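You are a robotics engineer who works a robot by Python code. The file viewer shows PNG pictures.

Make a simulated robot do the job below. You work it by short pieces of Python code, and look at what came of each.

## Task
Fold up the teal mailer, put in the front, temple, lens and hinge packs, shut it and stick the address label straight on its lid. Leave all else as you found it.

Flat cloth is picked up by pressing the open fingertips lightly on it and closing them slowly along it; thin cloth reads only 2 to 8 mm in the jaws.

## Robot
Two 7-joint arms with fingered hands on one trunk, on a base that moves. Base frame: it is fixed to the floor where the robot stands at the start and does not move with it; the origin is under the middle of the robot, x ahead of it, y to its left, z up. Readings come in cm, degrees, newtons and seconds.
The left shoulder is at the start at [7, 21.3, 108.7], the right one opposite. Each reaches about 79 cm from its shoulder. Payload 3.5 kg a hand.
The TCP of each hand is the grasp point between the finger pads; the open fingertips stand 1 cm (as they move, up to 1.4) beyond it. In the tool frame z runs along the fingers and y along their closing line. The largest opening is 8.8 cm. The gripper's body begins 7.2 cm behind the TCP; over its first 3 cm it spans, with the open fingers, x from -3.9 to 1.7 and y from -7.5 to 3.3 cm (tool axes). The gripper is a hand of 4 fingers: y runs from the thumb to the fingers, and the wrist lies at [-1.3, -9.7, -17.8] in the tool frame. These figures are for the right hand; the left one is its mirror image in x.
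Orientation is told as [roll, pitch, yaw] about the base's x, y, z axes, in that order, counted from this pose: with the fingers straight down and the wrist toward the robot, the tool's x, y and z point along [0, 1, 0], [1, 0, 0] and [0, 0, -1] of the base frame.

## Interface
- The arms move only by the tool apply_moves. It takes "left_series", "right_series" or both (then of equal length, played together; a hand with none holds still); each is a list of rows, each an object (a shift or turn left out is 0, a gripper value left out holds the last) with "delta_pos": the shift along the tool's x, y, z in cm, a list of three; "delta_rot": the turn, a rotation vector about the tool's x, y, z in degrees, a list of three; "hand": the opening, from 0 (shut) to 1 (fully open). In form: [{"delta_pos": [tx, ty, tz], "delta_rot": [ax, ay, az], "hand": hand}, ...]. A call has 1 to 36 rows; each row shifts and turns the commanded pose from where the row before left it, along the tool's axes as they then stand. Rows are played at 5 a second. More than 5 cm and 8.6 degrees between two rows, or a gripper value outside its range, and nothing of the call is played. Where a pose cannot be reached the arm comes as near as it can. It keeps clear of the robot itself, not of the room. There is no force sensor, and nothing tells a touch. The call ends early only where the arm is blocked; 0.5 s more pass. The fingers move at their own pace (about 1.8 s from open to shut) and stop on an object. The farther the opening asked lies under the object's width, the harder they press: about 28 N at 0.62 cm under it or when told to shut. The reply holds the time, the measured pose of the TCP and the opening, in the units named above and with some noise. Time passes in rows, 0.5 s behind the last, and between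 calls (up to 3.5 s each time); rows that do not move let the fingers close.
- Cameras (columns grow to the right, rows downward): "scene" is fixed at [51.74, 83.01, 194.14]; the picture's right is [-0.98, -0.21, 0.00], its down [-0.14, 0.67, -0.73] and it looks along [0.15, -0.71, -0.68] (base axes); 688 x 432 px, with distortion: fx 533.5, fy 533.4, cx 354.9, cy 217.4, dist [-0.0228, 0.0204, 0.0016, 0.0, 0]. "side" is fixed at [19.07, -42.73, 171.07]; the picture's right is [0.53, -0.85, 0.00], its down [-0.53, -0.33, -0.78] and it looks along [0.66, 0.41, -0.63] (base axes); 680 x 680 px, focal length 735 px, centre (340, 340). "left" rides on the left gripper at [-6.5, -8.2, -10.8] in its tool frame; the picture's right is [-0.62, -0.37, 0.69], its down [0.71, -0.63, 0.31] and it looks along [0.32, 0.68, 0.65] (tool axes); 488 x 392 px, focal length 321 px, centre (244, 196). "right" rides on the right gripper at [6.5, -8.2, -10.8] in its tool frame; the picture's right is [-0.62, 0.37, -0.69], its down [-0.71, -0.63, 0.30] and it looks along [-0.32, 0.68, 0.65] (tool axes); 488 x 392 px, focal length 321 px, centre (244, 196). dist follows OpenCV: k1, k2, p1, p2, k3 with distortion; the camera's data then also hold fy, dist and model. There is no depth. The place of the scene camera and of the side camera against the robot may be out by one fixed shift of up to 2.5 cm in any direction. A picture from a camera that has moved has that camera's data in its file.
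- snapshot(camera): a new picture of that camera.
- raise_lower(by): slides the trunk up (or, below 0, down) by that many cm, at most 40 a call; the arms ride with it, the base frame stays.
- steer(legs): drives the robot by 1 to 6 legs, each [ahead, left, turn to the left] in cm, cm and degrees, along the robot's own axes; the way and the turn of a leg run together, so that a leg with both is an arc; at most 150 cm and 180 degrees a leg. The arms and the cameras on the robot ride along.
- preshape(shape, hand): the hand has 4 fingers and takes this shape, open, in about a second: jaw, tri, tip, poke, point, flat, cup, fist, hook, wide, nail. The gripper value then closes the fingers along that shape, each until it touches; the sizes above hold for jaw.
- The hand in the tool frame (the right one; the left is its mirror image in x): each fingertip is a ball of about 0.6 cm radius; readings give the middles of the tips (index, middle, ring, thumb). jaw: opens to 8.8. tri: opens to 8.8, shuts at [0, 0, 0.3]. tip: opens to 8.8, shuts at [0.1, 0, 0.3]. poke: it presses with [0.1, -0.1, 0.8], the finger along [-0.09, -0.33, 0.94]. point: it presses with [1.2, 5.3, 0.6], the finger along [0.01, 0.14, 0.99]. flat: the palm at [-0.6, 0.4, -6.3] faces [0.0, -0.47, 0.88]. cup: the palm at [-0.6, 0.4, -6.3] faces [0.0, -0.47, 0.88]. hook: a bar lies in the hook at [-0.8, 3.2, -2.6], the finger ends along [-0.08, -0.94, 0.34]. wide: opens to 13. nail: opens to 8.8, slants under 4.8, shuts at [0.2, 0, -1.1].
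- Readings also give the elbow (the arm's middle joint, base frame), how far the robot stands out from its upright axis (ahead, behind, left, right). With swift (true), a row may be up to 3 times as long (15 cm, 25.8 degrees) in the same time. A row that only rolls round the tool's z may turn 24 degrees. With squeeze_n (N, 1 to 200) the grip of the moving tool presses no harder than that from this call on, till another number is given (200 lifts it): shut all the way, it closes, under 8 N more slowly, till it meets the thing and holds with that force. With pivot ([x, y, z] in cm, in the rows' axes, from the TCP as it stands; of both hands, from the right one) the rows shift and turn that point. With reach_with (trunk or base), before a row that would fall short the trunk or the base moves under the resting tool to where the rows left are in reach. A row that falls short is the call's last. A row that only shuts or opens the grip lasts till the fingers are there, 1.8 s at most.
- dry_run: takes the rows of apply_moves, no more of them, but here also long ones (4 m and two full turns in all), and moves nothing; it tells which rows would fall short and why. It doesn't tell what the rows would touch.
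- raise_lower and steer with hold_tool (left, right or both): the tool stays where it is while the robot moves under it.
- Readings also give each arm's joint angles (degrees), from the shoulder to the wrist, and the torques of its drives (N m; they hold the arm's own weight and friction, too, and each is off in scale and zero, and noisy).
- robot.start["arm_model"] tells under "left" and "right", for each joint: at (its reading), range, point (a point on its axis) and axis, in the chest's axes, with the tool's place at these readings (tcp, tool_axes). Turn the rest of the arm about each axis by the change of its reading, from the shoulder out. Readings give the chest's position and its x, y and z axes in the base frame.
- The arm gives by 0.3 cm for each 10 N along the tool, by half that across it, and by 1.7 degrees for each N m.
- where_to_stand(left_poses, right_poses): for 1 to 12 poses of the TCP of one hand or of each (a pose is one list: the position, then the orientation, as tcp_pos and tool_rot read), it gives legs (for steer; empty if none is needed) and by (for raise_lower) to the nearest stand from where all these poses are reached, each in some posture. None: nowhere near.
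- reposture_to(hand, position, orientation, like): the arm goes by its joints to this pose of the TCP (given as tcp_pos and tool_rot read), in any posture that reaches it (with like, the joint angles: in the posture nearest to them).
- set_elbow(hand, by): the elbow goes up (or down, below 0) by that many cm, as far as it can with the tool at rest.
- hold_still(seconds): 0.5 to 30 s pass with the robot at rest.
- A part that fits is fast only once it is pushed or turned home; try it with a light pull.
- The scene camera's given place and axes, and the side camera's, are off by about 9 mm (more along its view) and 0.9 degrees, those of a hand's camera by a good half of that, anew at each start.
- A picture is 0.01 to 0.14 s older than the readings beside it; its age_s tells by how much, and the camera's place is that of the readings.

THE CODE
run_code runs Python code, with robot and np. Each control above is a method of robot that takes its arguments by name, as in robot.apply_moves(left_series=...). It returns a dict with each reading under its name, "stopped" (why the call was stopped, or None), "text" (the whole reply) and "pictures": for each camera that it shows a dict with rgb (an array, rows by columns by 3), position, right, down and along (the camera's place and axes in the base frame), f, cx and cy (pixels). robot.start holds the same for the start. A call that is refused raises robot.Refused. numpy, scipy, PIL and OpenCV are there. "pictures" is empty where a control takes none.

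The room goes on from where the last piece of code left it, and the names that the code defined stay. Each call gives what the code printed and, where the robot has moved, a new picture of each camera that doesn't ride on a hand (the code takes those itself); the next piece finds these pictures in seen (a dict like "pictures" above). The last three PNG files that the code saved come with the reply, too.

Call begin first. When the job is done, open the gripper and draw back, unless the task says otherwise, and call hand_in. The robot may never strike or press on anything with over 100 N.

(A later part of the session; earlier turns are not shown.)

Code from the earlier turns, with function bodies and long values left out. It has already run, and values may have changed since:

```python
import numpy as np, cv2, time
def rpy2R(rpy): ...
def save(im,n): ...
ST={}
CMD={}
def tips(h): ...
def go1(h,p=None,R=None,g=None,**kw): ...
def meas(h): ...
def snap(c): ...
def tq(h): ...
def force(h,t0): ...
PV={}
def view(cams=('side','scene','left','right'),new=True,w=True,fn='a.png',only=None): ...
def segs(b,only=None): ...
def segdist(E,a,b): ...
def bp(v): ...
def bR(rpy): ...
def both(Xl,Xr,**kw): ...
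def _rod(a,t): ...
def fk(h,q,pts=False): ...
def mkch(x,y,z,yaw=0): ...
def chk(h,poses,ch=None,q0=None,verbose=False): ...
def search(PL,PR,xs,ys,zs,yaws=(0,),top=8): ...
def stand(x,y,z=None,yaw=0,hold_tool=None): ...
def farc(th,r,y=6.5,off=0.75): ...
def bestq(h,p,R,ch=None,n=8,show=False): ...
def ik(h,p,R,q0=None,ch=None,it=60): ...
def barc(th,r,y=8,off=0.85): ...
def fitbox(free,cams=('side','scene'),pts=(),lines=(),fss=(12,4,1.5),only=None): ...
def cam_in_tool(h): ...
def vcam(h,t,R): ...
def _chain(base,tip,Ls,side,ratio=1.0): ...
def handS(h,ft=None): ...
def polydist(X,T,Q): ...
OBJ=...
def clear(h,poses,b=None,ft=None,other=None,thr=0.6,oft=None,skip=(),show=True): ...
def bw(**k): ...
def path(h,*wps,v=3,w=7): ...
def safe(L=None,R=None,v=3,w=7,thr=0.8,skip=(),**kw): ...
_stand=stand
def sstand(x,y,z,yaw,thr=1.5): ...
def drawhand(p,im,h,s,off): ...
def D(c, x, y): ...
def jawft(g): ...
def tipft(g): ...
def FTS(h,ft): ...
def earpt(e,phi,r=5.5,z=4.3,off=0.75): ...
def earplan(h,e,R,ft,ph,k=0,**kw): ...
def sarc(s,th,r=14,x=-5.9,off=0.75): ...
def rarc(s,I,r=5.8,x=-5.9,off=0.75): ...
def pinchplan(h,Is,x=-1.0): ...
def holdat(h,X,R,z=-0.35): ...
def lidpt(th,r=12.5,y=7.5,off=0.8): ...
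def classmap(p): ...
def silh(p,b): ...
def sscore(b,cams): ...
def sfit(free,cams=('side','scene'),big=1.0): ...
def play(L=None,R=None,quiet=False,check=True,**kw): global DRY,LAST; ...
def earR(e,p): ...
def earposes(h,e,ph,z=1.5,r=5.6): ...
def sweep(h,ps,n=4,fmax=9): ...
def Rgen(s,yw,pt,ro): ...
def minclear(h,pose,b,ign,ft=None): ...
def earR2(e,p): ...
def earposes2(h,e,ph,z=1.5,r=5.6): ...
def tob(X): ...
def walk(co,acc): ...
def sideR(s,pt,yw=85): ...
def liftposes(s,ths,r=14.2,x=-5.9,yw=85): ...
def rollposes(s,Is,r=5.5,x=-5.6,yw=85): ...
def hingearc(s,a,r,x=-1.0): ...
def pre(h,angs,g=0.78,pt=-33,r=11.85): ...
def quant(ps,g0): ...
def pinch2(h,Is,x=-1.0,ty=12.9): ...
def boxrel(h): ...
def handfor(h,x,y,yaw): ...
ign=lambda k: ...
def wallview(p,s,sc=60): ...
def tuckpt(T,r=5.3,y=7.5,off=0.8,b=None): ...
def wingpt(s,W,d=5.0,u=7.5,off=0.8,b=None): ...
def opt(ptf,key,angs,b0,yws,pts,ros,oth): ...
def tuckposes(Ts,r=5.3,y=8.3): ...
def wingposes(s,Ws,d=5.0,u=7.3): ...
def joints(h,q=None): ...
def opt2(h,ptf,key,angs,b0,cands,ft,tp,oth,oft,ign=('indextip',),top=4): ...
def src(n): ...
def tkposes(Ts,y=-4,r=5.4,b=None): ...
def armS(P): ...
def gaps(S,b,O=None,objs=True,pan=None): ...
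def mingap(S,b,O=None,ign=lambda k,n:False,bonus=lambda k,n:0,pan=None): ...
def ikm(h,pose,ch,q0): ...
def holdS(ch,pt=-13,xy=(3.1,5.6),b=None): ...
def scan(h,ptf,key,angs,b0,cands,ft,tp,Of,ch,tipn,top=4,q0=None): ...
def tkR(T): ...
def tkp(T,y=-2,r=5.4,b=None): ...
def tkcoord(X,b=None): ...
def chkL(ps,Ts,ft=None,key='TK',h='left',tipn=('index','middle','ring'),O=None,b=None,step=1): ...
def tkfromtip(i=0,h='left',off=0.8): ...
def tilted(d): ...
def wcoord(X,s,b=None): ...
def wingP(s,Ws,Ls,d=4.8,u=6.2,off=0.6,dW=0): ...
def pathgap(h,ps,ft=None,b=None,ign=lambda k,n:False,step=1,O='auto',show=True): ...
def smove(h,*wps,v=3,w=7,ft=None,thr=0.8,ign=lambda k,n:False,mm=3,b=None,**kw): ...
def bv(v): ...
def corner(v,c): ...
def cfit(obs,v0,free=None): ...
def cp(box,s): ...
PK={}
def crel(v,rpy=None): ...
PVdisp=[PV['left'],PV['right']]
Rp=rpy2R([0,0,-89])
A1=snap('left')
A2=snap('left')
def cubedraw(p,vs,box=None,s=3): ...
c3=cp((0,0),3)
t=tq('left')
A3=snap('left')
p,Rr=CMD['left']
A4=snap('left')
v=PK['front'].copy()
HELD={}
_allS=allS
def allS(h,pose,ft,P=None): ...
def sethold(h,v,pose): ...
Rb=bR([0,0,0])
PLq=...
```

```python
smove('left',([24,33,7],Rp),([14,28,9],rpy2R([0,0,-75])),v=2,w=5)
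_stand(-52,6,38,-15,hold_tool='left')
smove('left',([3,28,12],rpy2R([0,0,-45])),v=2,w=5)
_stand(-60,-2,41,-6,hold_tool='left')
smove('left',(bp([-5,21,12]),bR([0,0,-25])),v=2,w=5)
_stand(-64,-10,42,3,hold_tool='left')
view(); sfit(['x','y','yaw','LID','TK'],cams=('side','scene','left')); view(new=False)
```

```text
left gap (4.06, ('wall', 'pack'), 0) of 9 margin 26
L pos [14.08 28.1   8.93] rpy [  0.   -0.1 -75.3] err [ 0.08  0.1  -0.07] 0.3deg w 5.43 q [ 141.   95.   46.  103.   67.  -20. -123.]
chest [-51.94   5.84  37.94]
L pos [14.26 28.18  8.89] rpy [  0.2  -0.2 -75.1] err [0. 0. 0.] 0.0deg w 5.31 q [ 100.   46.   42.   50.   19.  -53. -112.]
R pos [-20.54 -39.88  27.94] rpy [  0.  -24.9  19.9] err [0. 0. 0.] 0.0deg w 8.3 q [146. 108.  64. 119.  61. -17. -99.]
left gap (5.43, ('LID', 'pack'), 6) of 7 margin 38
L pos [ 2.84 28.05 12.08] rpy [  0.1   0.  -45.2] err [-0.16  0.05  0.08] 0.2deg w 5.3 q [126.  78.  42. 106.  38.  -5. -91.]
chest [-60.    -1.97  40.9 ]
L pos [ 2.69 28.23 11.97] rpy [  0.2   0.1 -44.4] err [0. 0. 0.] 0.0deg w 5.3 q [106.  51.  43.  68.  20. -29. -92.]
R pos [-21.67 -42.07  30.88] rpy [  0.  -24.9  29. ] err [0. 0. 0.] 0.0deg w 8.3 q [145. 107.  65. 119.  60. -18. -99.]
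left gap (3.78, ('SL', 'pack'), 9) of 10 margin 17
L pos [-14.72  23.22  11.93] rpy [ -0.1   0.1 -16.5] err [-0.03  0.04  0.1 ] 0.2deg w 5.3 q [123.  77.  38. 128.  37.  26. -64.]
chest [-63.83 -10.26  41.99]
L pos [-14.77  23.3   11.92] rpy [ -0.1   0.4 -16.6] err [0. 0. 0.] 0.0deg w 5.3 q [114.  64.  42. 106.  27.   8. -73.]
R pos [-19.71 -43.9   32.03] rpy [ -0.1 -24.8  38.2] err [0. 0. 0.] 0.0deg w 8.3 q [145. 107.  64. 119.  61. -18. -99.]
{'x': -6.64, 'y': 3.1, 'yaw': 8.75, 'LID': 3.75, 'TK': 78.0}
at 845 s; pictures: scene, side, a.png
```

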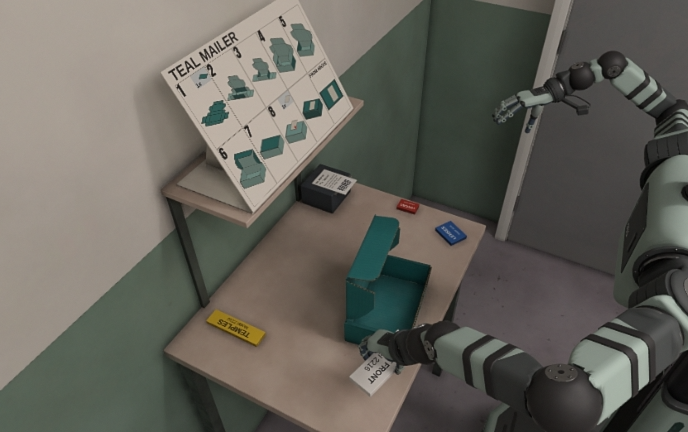

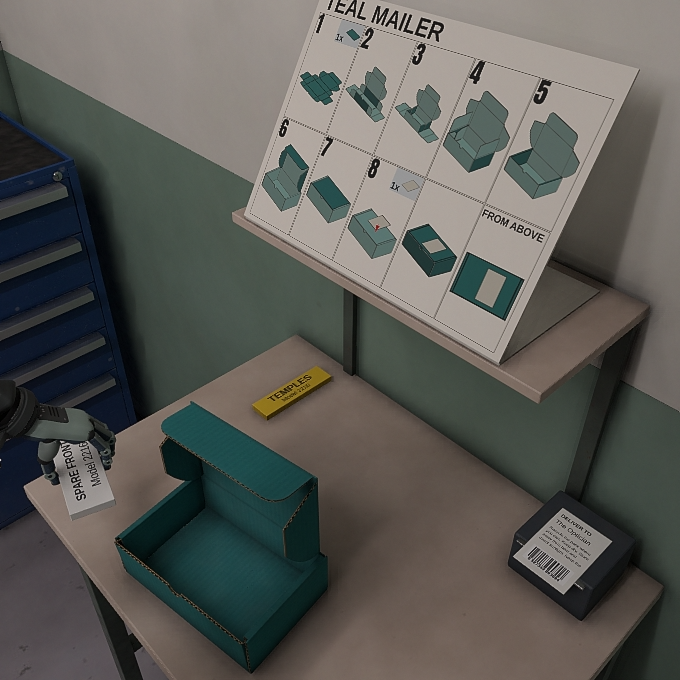

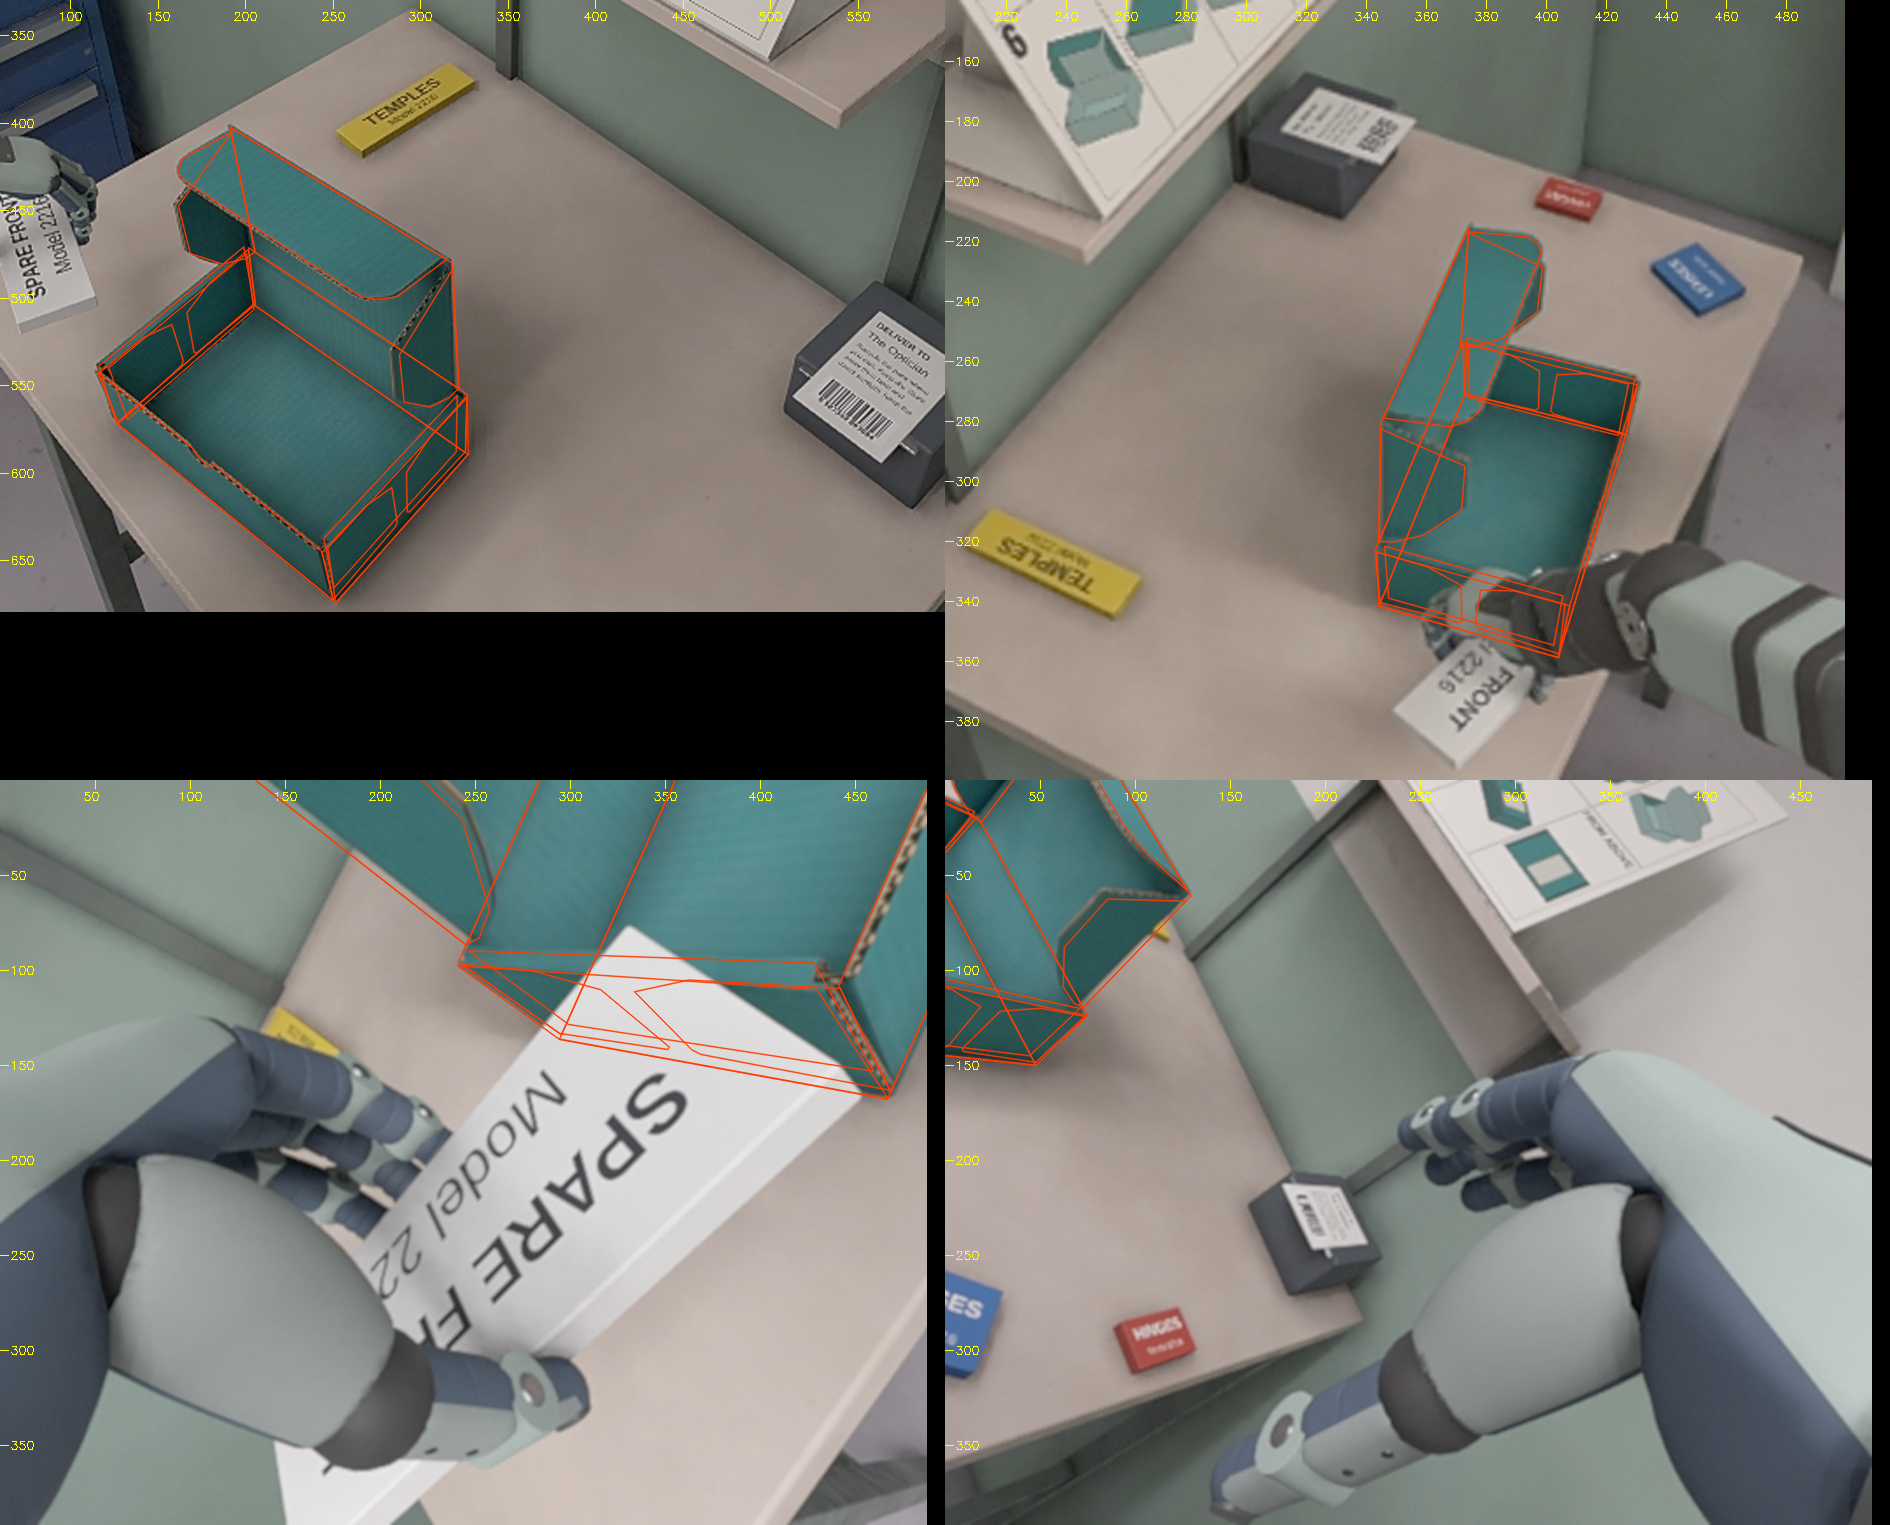

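```python
PVdisp.append(PV['right'])
Rb=bR([0,0,0])
smove('left',(bp([-5.8,15,11.7]),Rb),(bp([-5.3,0,11.3]),Rb),(bp([-2.0,0,9]),Rb),(bp([0.3,0,5]),Rb),(bp([0.3,0,1.9]),Rb),v=1.6,w=5,ign=lambda k,n:k in('base','table'))
view()
```

```text
left gap (1.19, ('WL', 'middle'), 9) of 24 margin 31
L pos [-6.09  3.07  1.68] rpy [0.1 0.  8.6] err [ 0.25 -0.08 -0.05] 0.2deg w 5.3 q [ 90.  13.  50.  78.  39.  28. -18.]
at 851 s; pictures: scene, side, a.png
```

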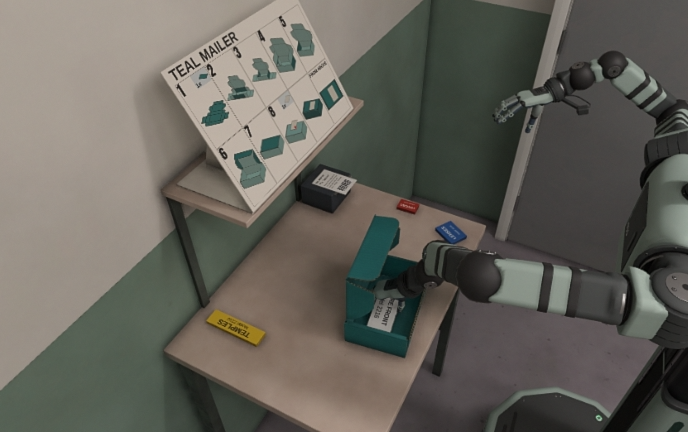

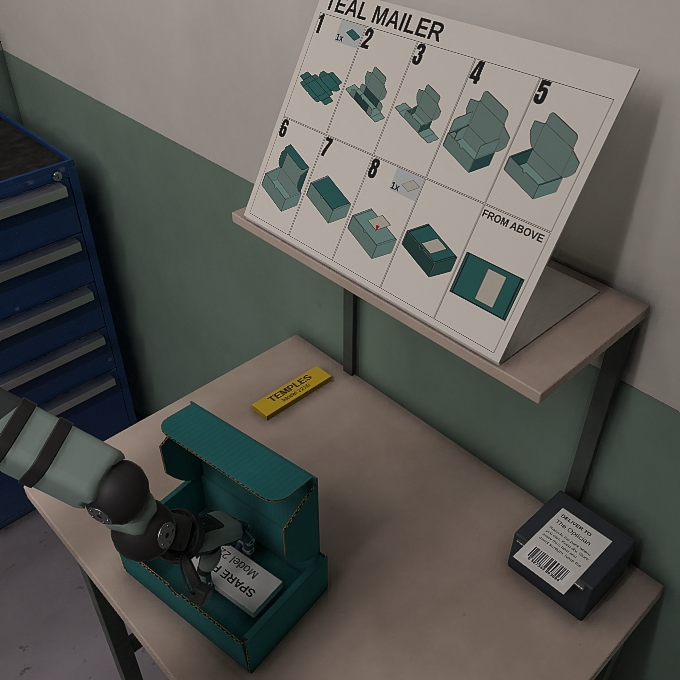

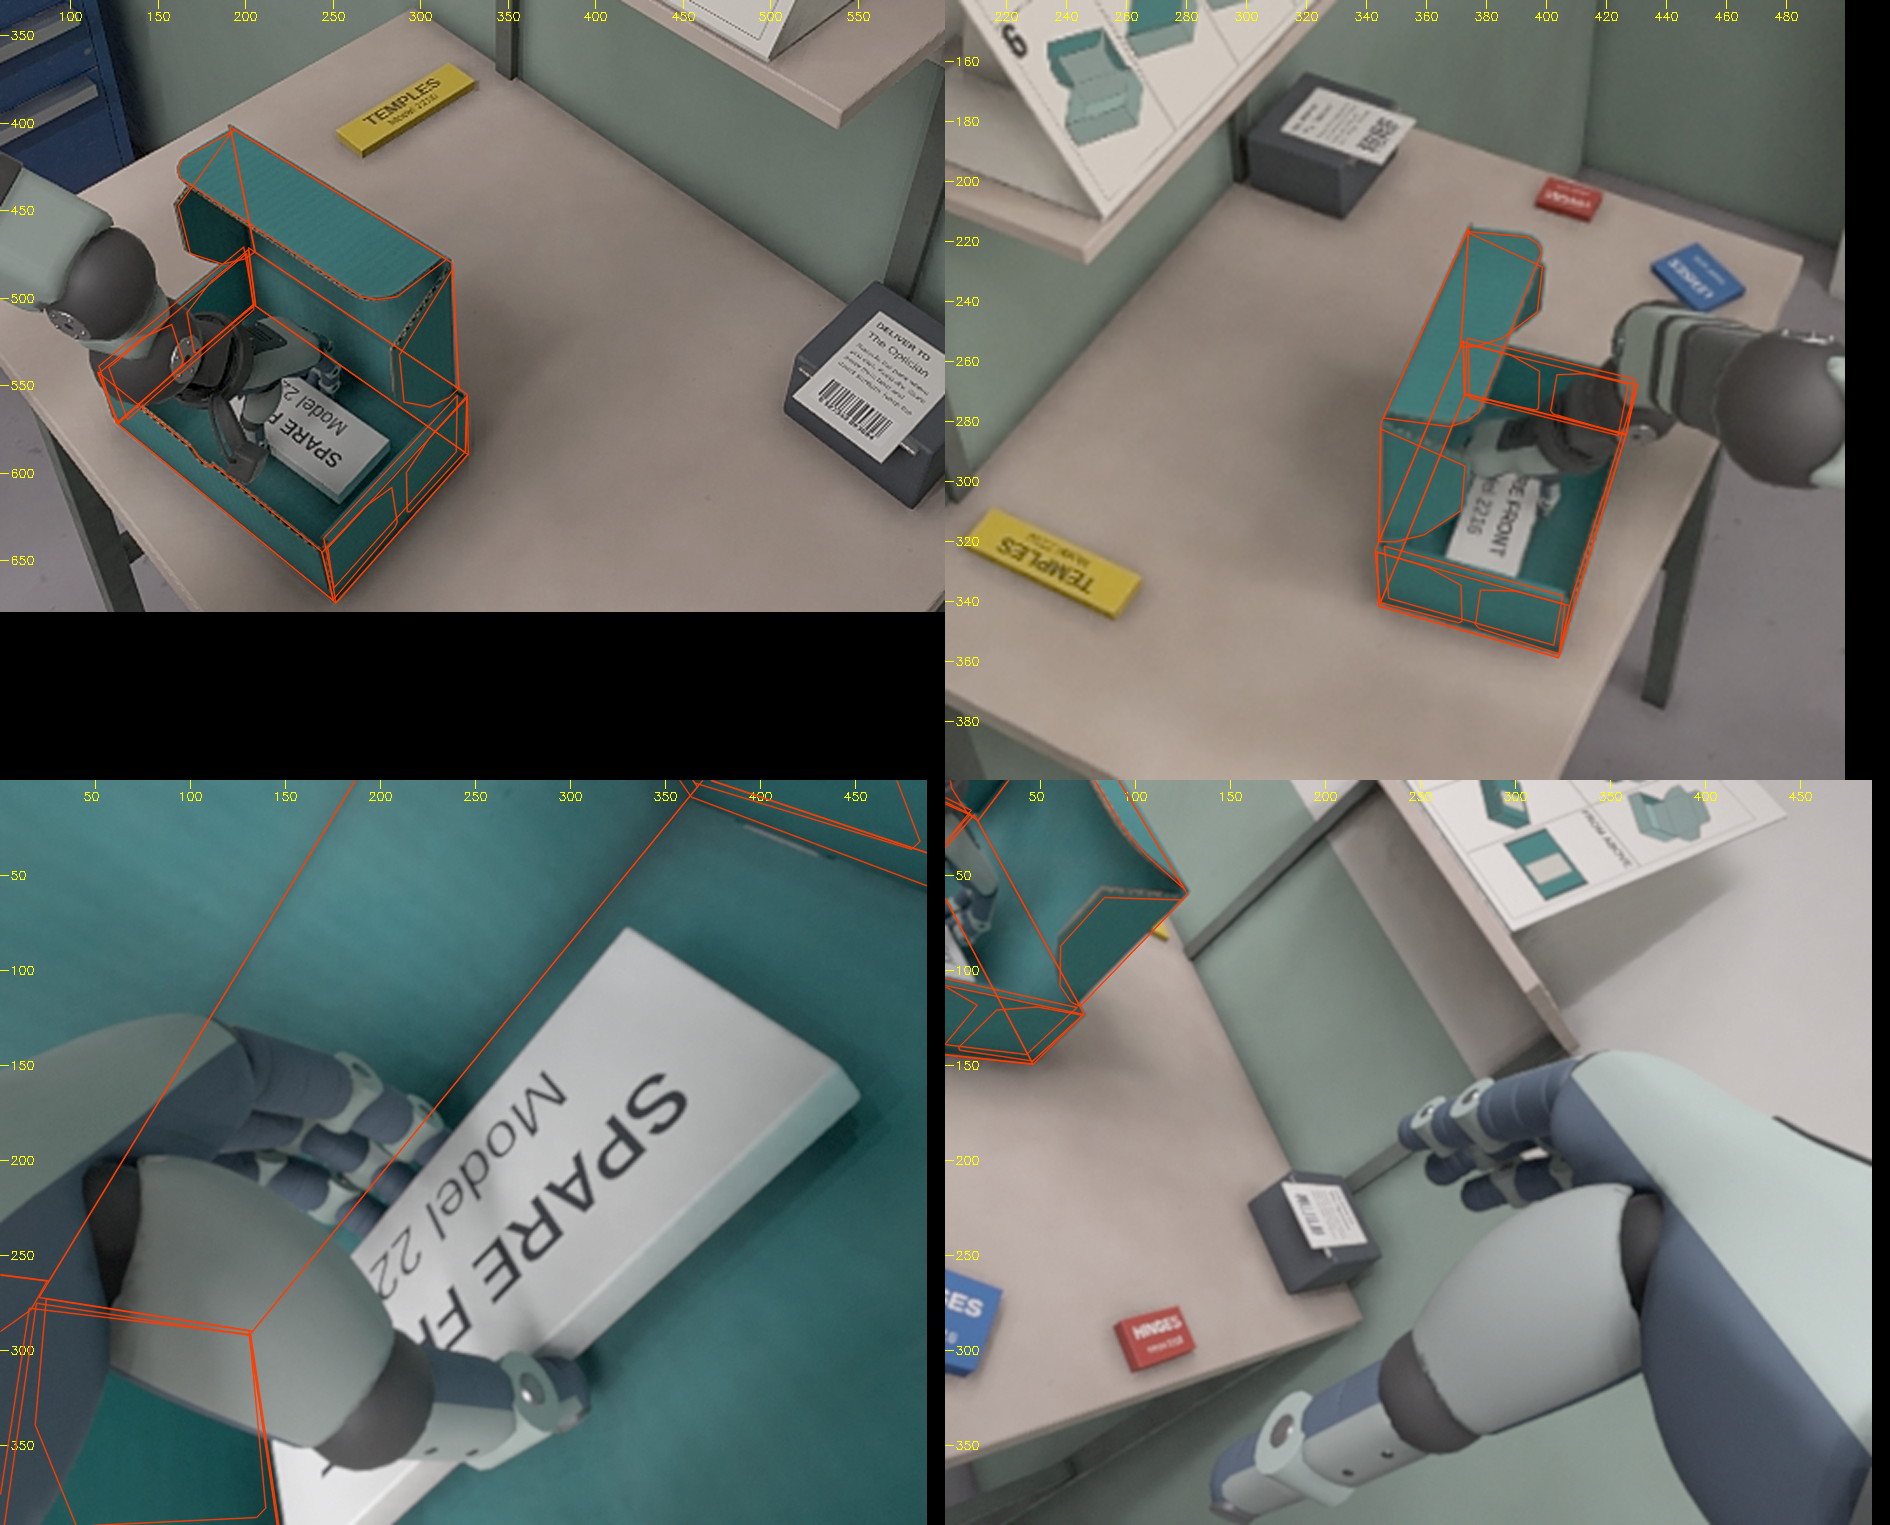

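```python
IG=lambda k,n:k in('base','table')
t=tq('left')
go1('left',bp([0.7,0,1.5]),Rb,v=0.5,quiet=True); go1('left',bp([0.7,0,1.12]),Rb,v=0.3); print(force('left',t),[round(x[2],2) for x in tips('left')])
p,Rr=CMD['left']
play(L=[(p,Rr,g) for g in (0.66,0.72,0.77,0.77)]); HELD.pop('left')
smove('left',(bp([0.6,0,3.5]),Rb),(bp([-1.5,0,8]),Rb),(bp([-5.5,0,11.3]),Rb),v=1.5,ign=IG,thr=0.5)
view()
```

```text
L pos [-5.92  3.09  0.94] rpy [0.1 0.  8.6] err [ 0.02 -0.11 -0.01] 0.2deg w 5.61 q [ 89.  12.  49.  76.  38.  27. -19.]
[0.29 0.09 0.97] [np.float64(0.63), np.float64(0.73), np.float64(0.9), np.float64(0.63)]
L pos [-5.95  3.08  0.93] rpy [ 0.1 -0.1  8.6] err [-0.01 -0.12 -0.02] 0.2deg w 7.0 q [ 89.  12.  49.  76.  38.  27. -19.]
left gap (1.2, ('B', 'middle'), 0) of 10 margin 35
L pos [-11.89   2.32  10.99] rpy [ 0.1 -0.1  8.6] err [ 0.18  0.06 -0.14] 0.2deg w 7.03 q [104.  19.  56. 103.  57.  31.  -2.]
at 857 s; pictures: scene, side, a.png
```

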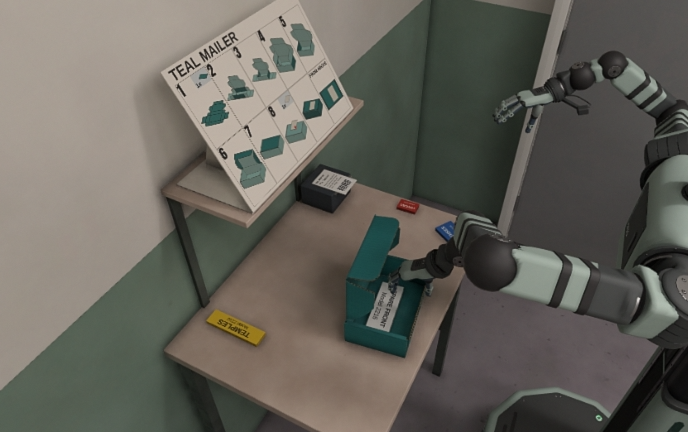

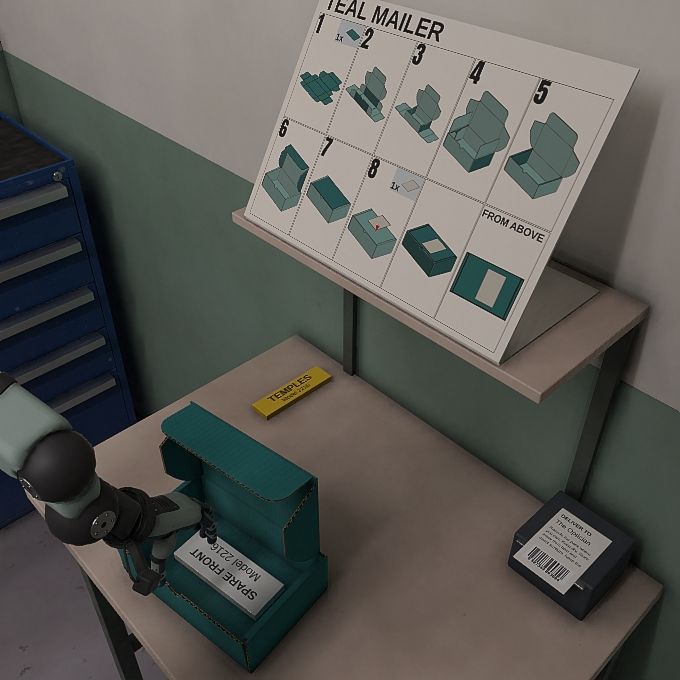

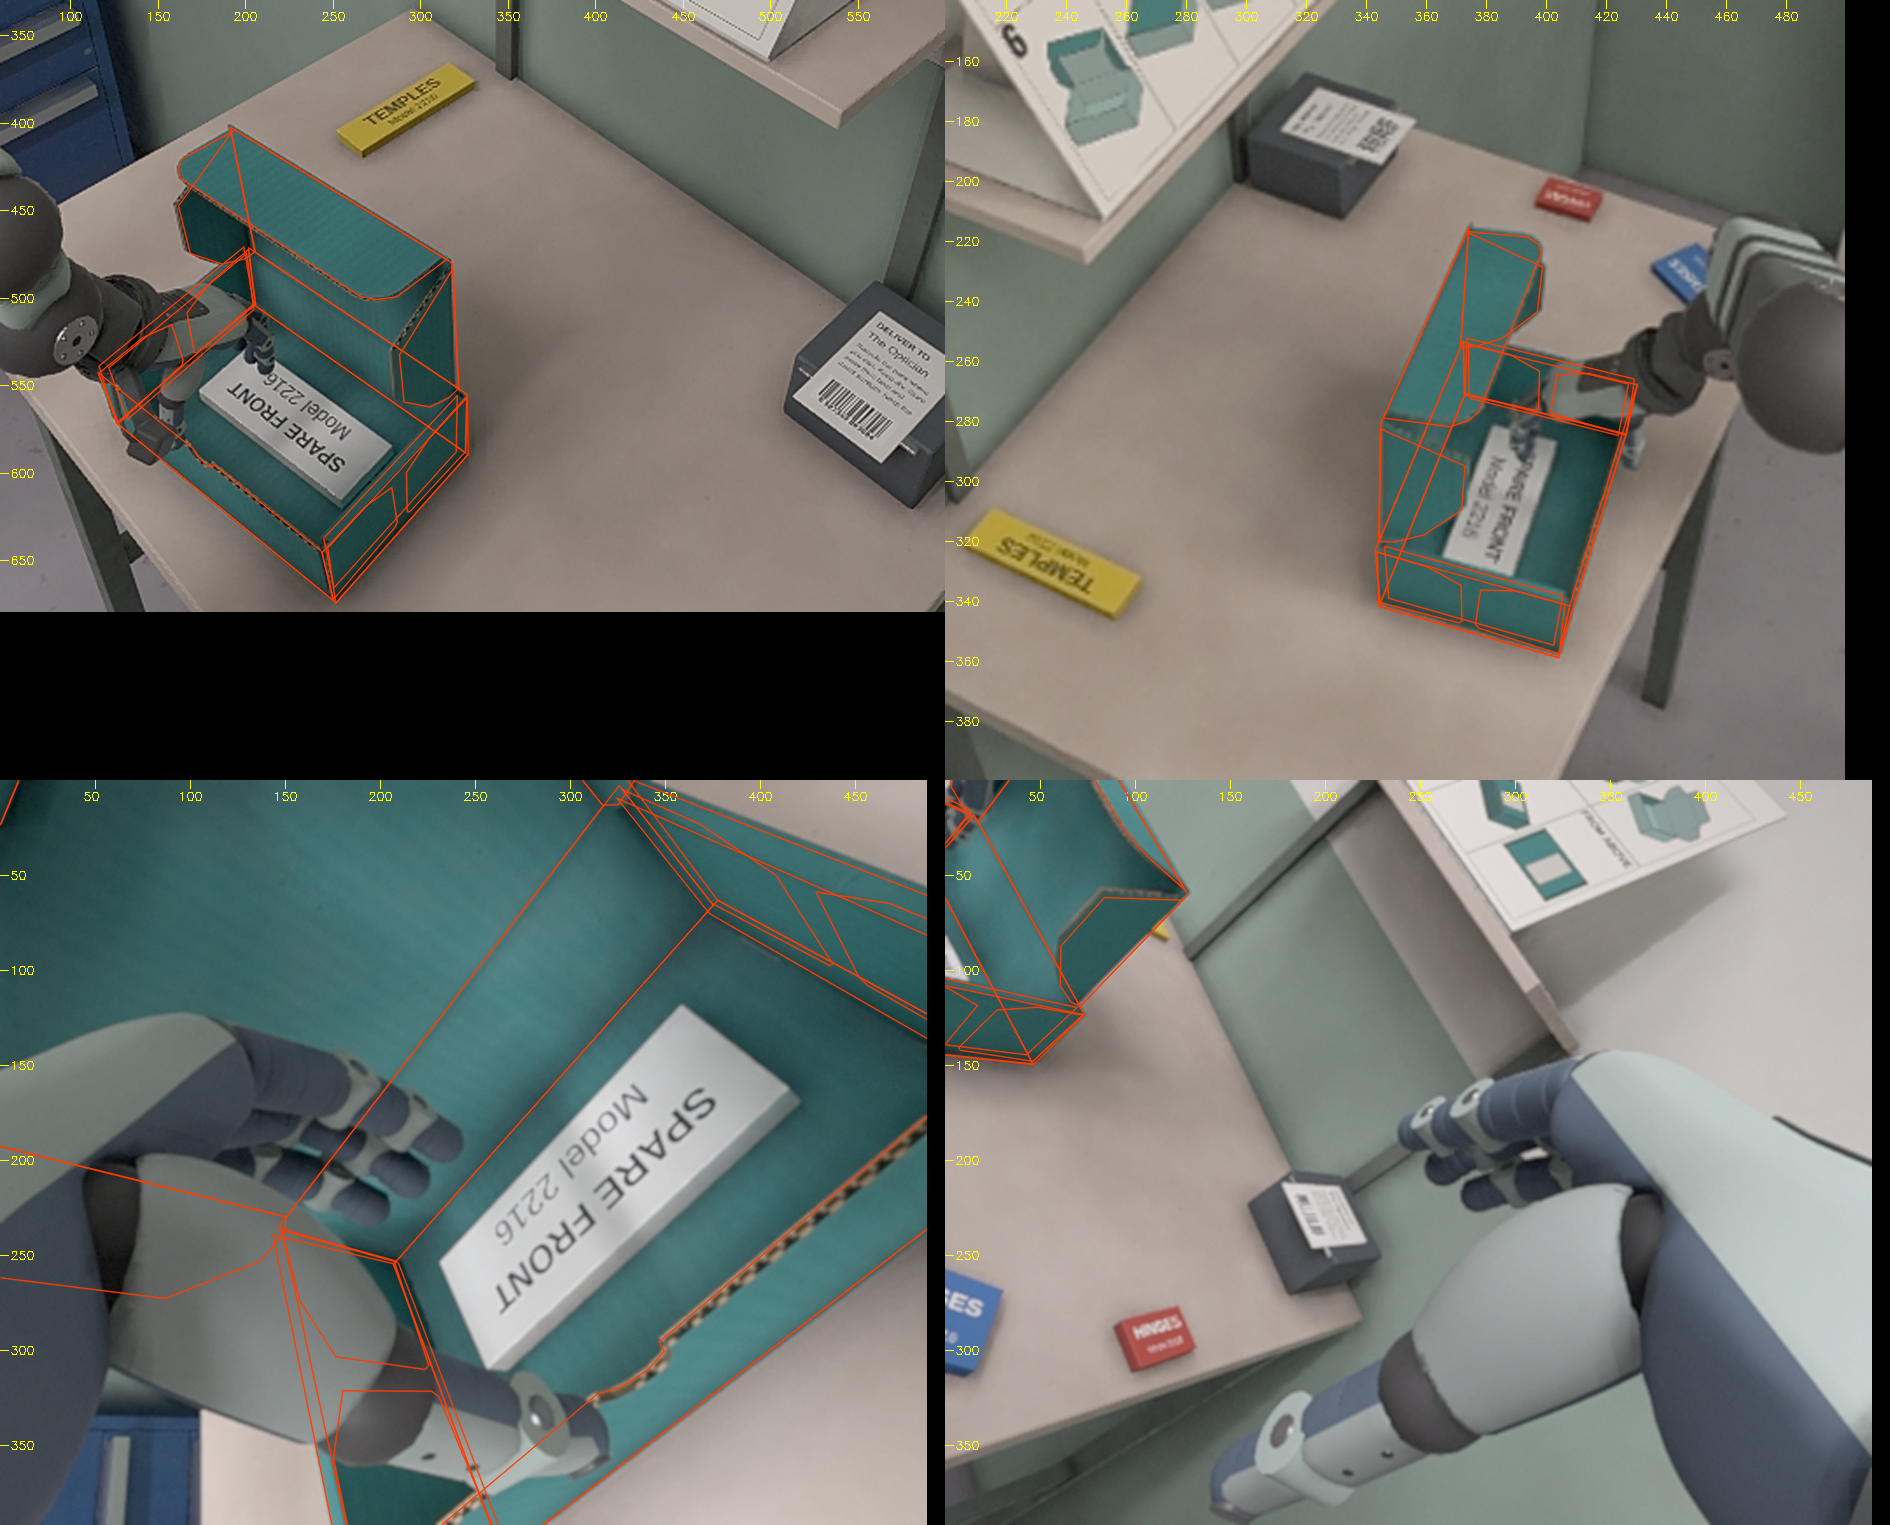

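```python
smove('left',(bp([-6.3,15,11.7]),Rb),(bp([-4,23,12]),bR([0,0,-25])),v=2.5)
_stand(-60,-2,41,-6,hold_tool='left')
smove('left',([3,30,12],rpy2R([0,0,-45])))
_stand(-52,6,38,-15,hold_tool='left')
smove('left',([14,29,9],rpy2R([0,0,-78])))
_stand(-42,9,32,-26,hold_tool='left')
Rp=rpy2R([0,0,-90])
smove('left',([24.4,25,4],Rp,0.66))
A2=snap('left'); save(cubedraw(A2,[PK['temples']]),'a.png')
```

```text
left gap (1.44, ('WL', 'middle'), 3) of 11 margin 29
L pos [-13.92  25.1   11.6 ] rpy [  0.1  -0.2 -16.5] err [ 0.17 -0.12 -0.23] 0.3deg w 7.03 q [115.  64.  39. 102.  24.   5. -75.]
chest [-60.    -2.06  41.28]
L pos [-13.95  25.15  11.73] rpy [  0.   -0.2 -16.1] err [0. 0. 0.] 0.0deg w 7.03 q [123.  80.  38. 124.  36.  23. -69.]
R pos [-21.74 -42.18  31.14] rpy [  0.1 -24.9  29. ] err [0. 0. 0.] 0.0deg w 8.3 q [145. 108.  64. 119.  60. -17. -99.]
left gap (9, None, 0) of 6 margin 28
L pos [ 3.02 30.29 11.62] rpy [  0.1   0.  -45. ] err [ 0.02  0.29 -0.38] 0.1deg w 7.03 q [104.  50.  40.  62.  16. -34. -92.]
chest [-52.06   6.11  38.01]
L pos [ 3.07 30.46 11.76] rpy [  0.    0.  -44.9] err [0. 0. 0.] 0.0deg w 7.03 q [132.  78.  33. 104.  36.  -8. -94.]
R pos [-20.33 -39.34  28.15] rpy [  0.  -25.   20.2] err [0. 0. 0.] 0.0deg w 8.3 q [145. 107.  65. 119.  60. -18. -99.]
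left gap (7.27, ('temples', 'middletip'), 4) of 5 margin 46
L pos [13.81 29.07  8.94] rpy [ -0.1  -0.  -78. ] err [-0.19  0.07 -0.06] 0.1deg w 7.03 q [ 100.   44.   36.   48.   11.  -58. -108.]
chest [-42.13   9.02  32.33]
L pos [13.94 29.34  9.02] rpy [ -0.1   0.  -77.9] err [0. 0. 0.] 0.0deg w 7.03 q [ 152.   87.   26.   95.   60.  -28. -128.]
R pos [-19.97 -41.84  22.03] rpy [  0.  -24.9   8.8] err [0. 0. 0.] 0.0deg w 8.3 q [ 145.  107.   64.  119.   60.  -17. -100.]
left gap (2.69, ('temples', 'indextip'), 4) of 5 margin 32
L pos [24.36 24.7   3.82] rpy [  0.1  -0.2 -89.9] err [-0.04 -0.3  -0.18] 0.2deg w 5.7 q [ 108.   54.   33.   58.   19.  -56. -119.]
at 881 s; pictures: scene, side, a.png
```

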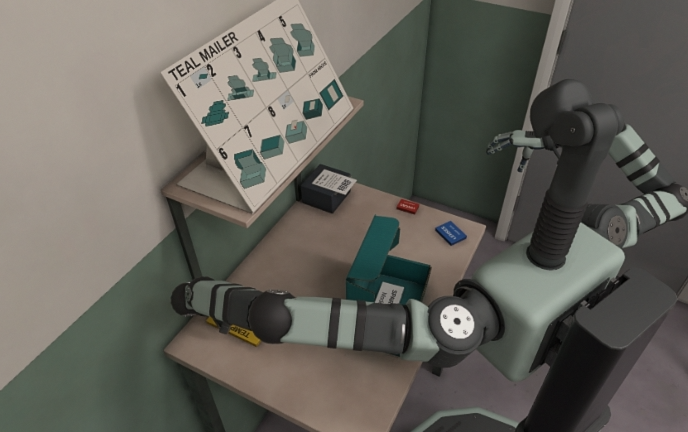

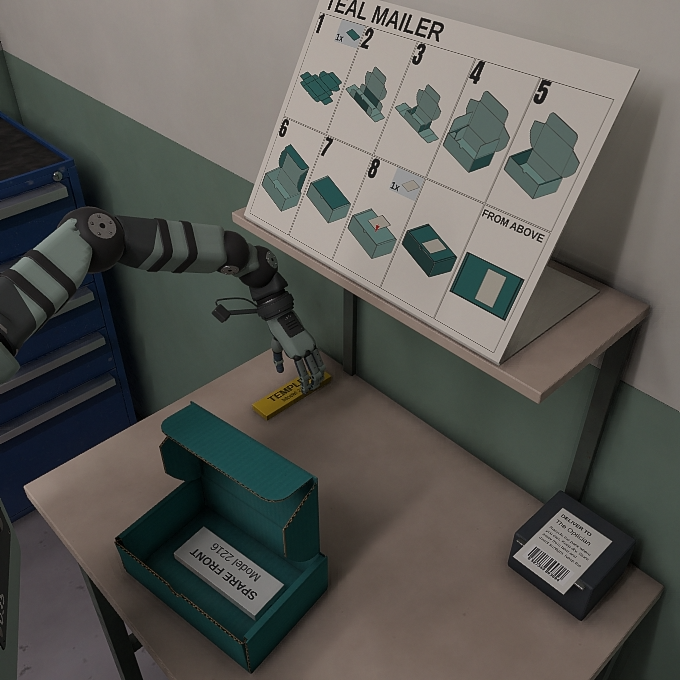

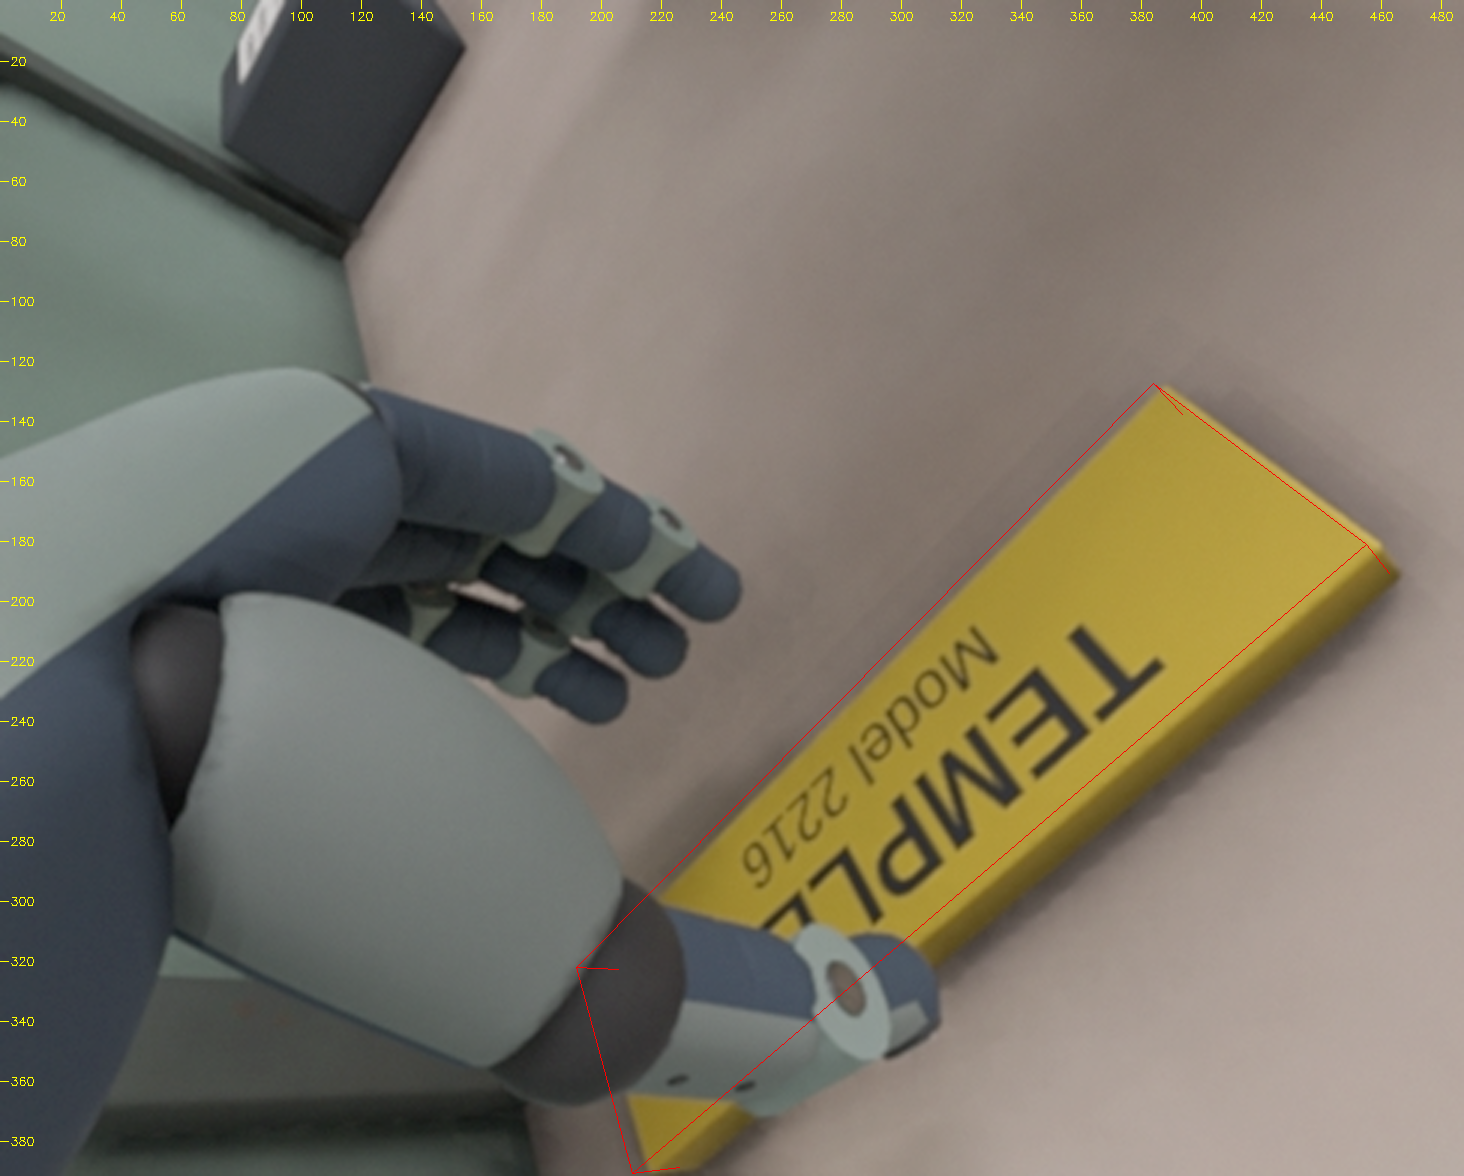

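```python
t=tq('left')
go1('left',[24.35,25.15,1.5],Rp,v=0.8,quiet=True)
go1('left',[24.35,25.15,0.72],Rp,v=0.3); print(force('left',t),[round(x[2],2) for x in tips('left')])
p,Rr=CMD['left']
play(L=[(p,Rr,g) for g in (0.6,0.54,0.48,0.42,0.35,0.3,0.3)],squeeze_n=12)
print(ST['left_fingertips'])
go1('left',p+[0,0,3],Rr,v=0.8)
A4=snap('left'); v=PK['temples'].copy(); v[6]+=3; save(cubedraw(A4,[v]),'a.png'); save(cubedraw(snap('side'),[v],(235,325,365,425),8),'b.png')
```

```text
L pos [24.35 24.85  0.71] rpy [  0.2  -0.2 -89.9] err [-0.   -0.3  -0.01] 0.3deg w 5.69 q [ 101.   54.   35.   56.   15.  -55. -118.]
[ 0.77 -0.63  2.42] [np.float64(0.33), np.float64(0.39), np.float64(0.66), np.float64(0.47)]
L pos [24.32 24.84  0.72] rpy [  0.1  -0.2 -89.8] err [-0.03 -0.31 -0.  ] 0.3deg w 3.64 q [ 101.   54.   35.   56.   15.  -55. -118.]
[[-0.53, 2.62, 0.31], [0.86, 2.6, 0.2], [2.36, 2.57, 0.03], [-0.08, -2.17, 0.27]]
L pos [24.49 24.81  3.64] rpy [  0.2  -0.1 -89.8] err [ 0.14 -0.34 -0.08] 0.3deg w 3.62 q [ 108.   54.   32.   58.   18.  -56. -118.]
at 887 s; pictures: scene, side, a.png, b.png
```

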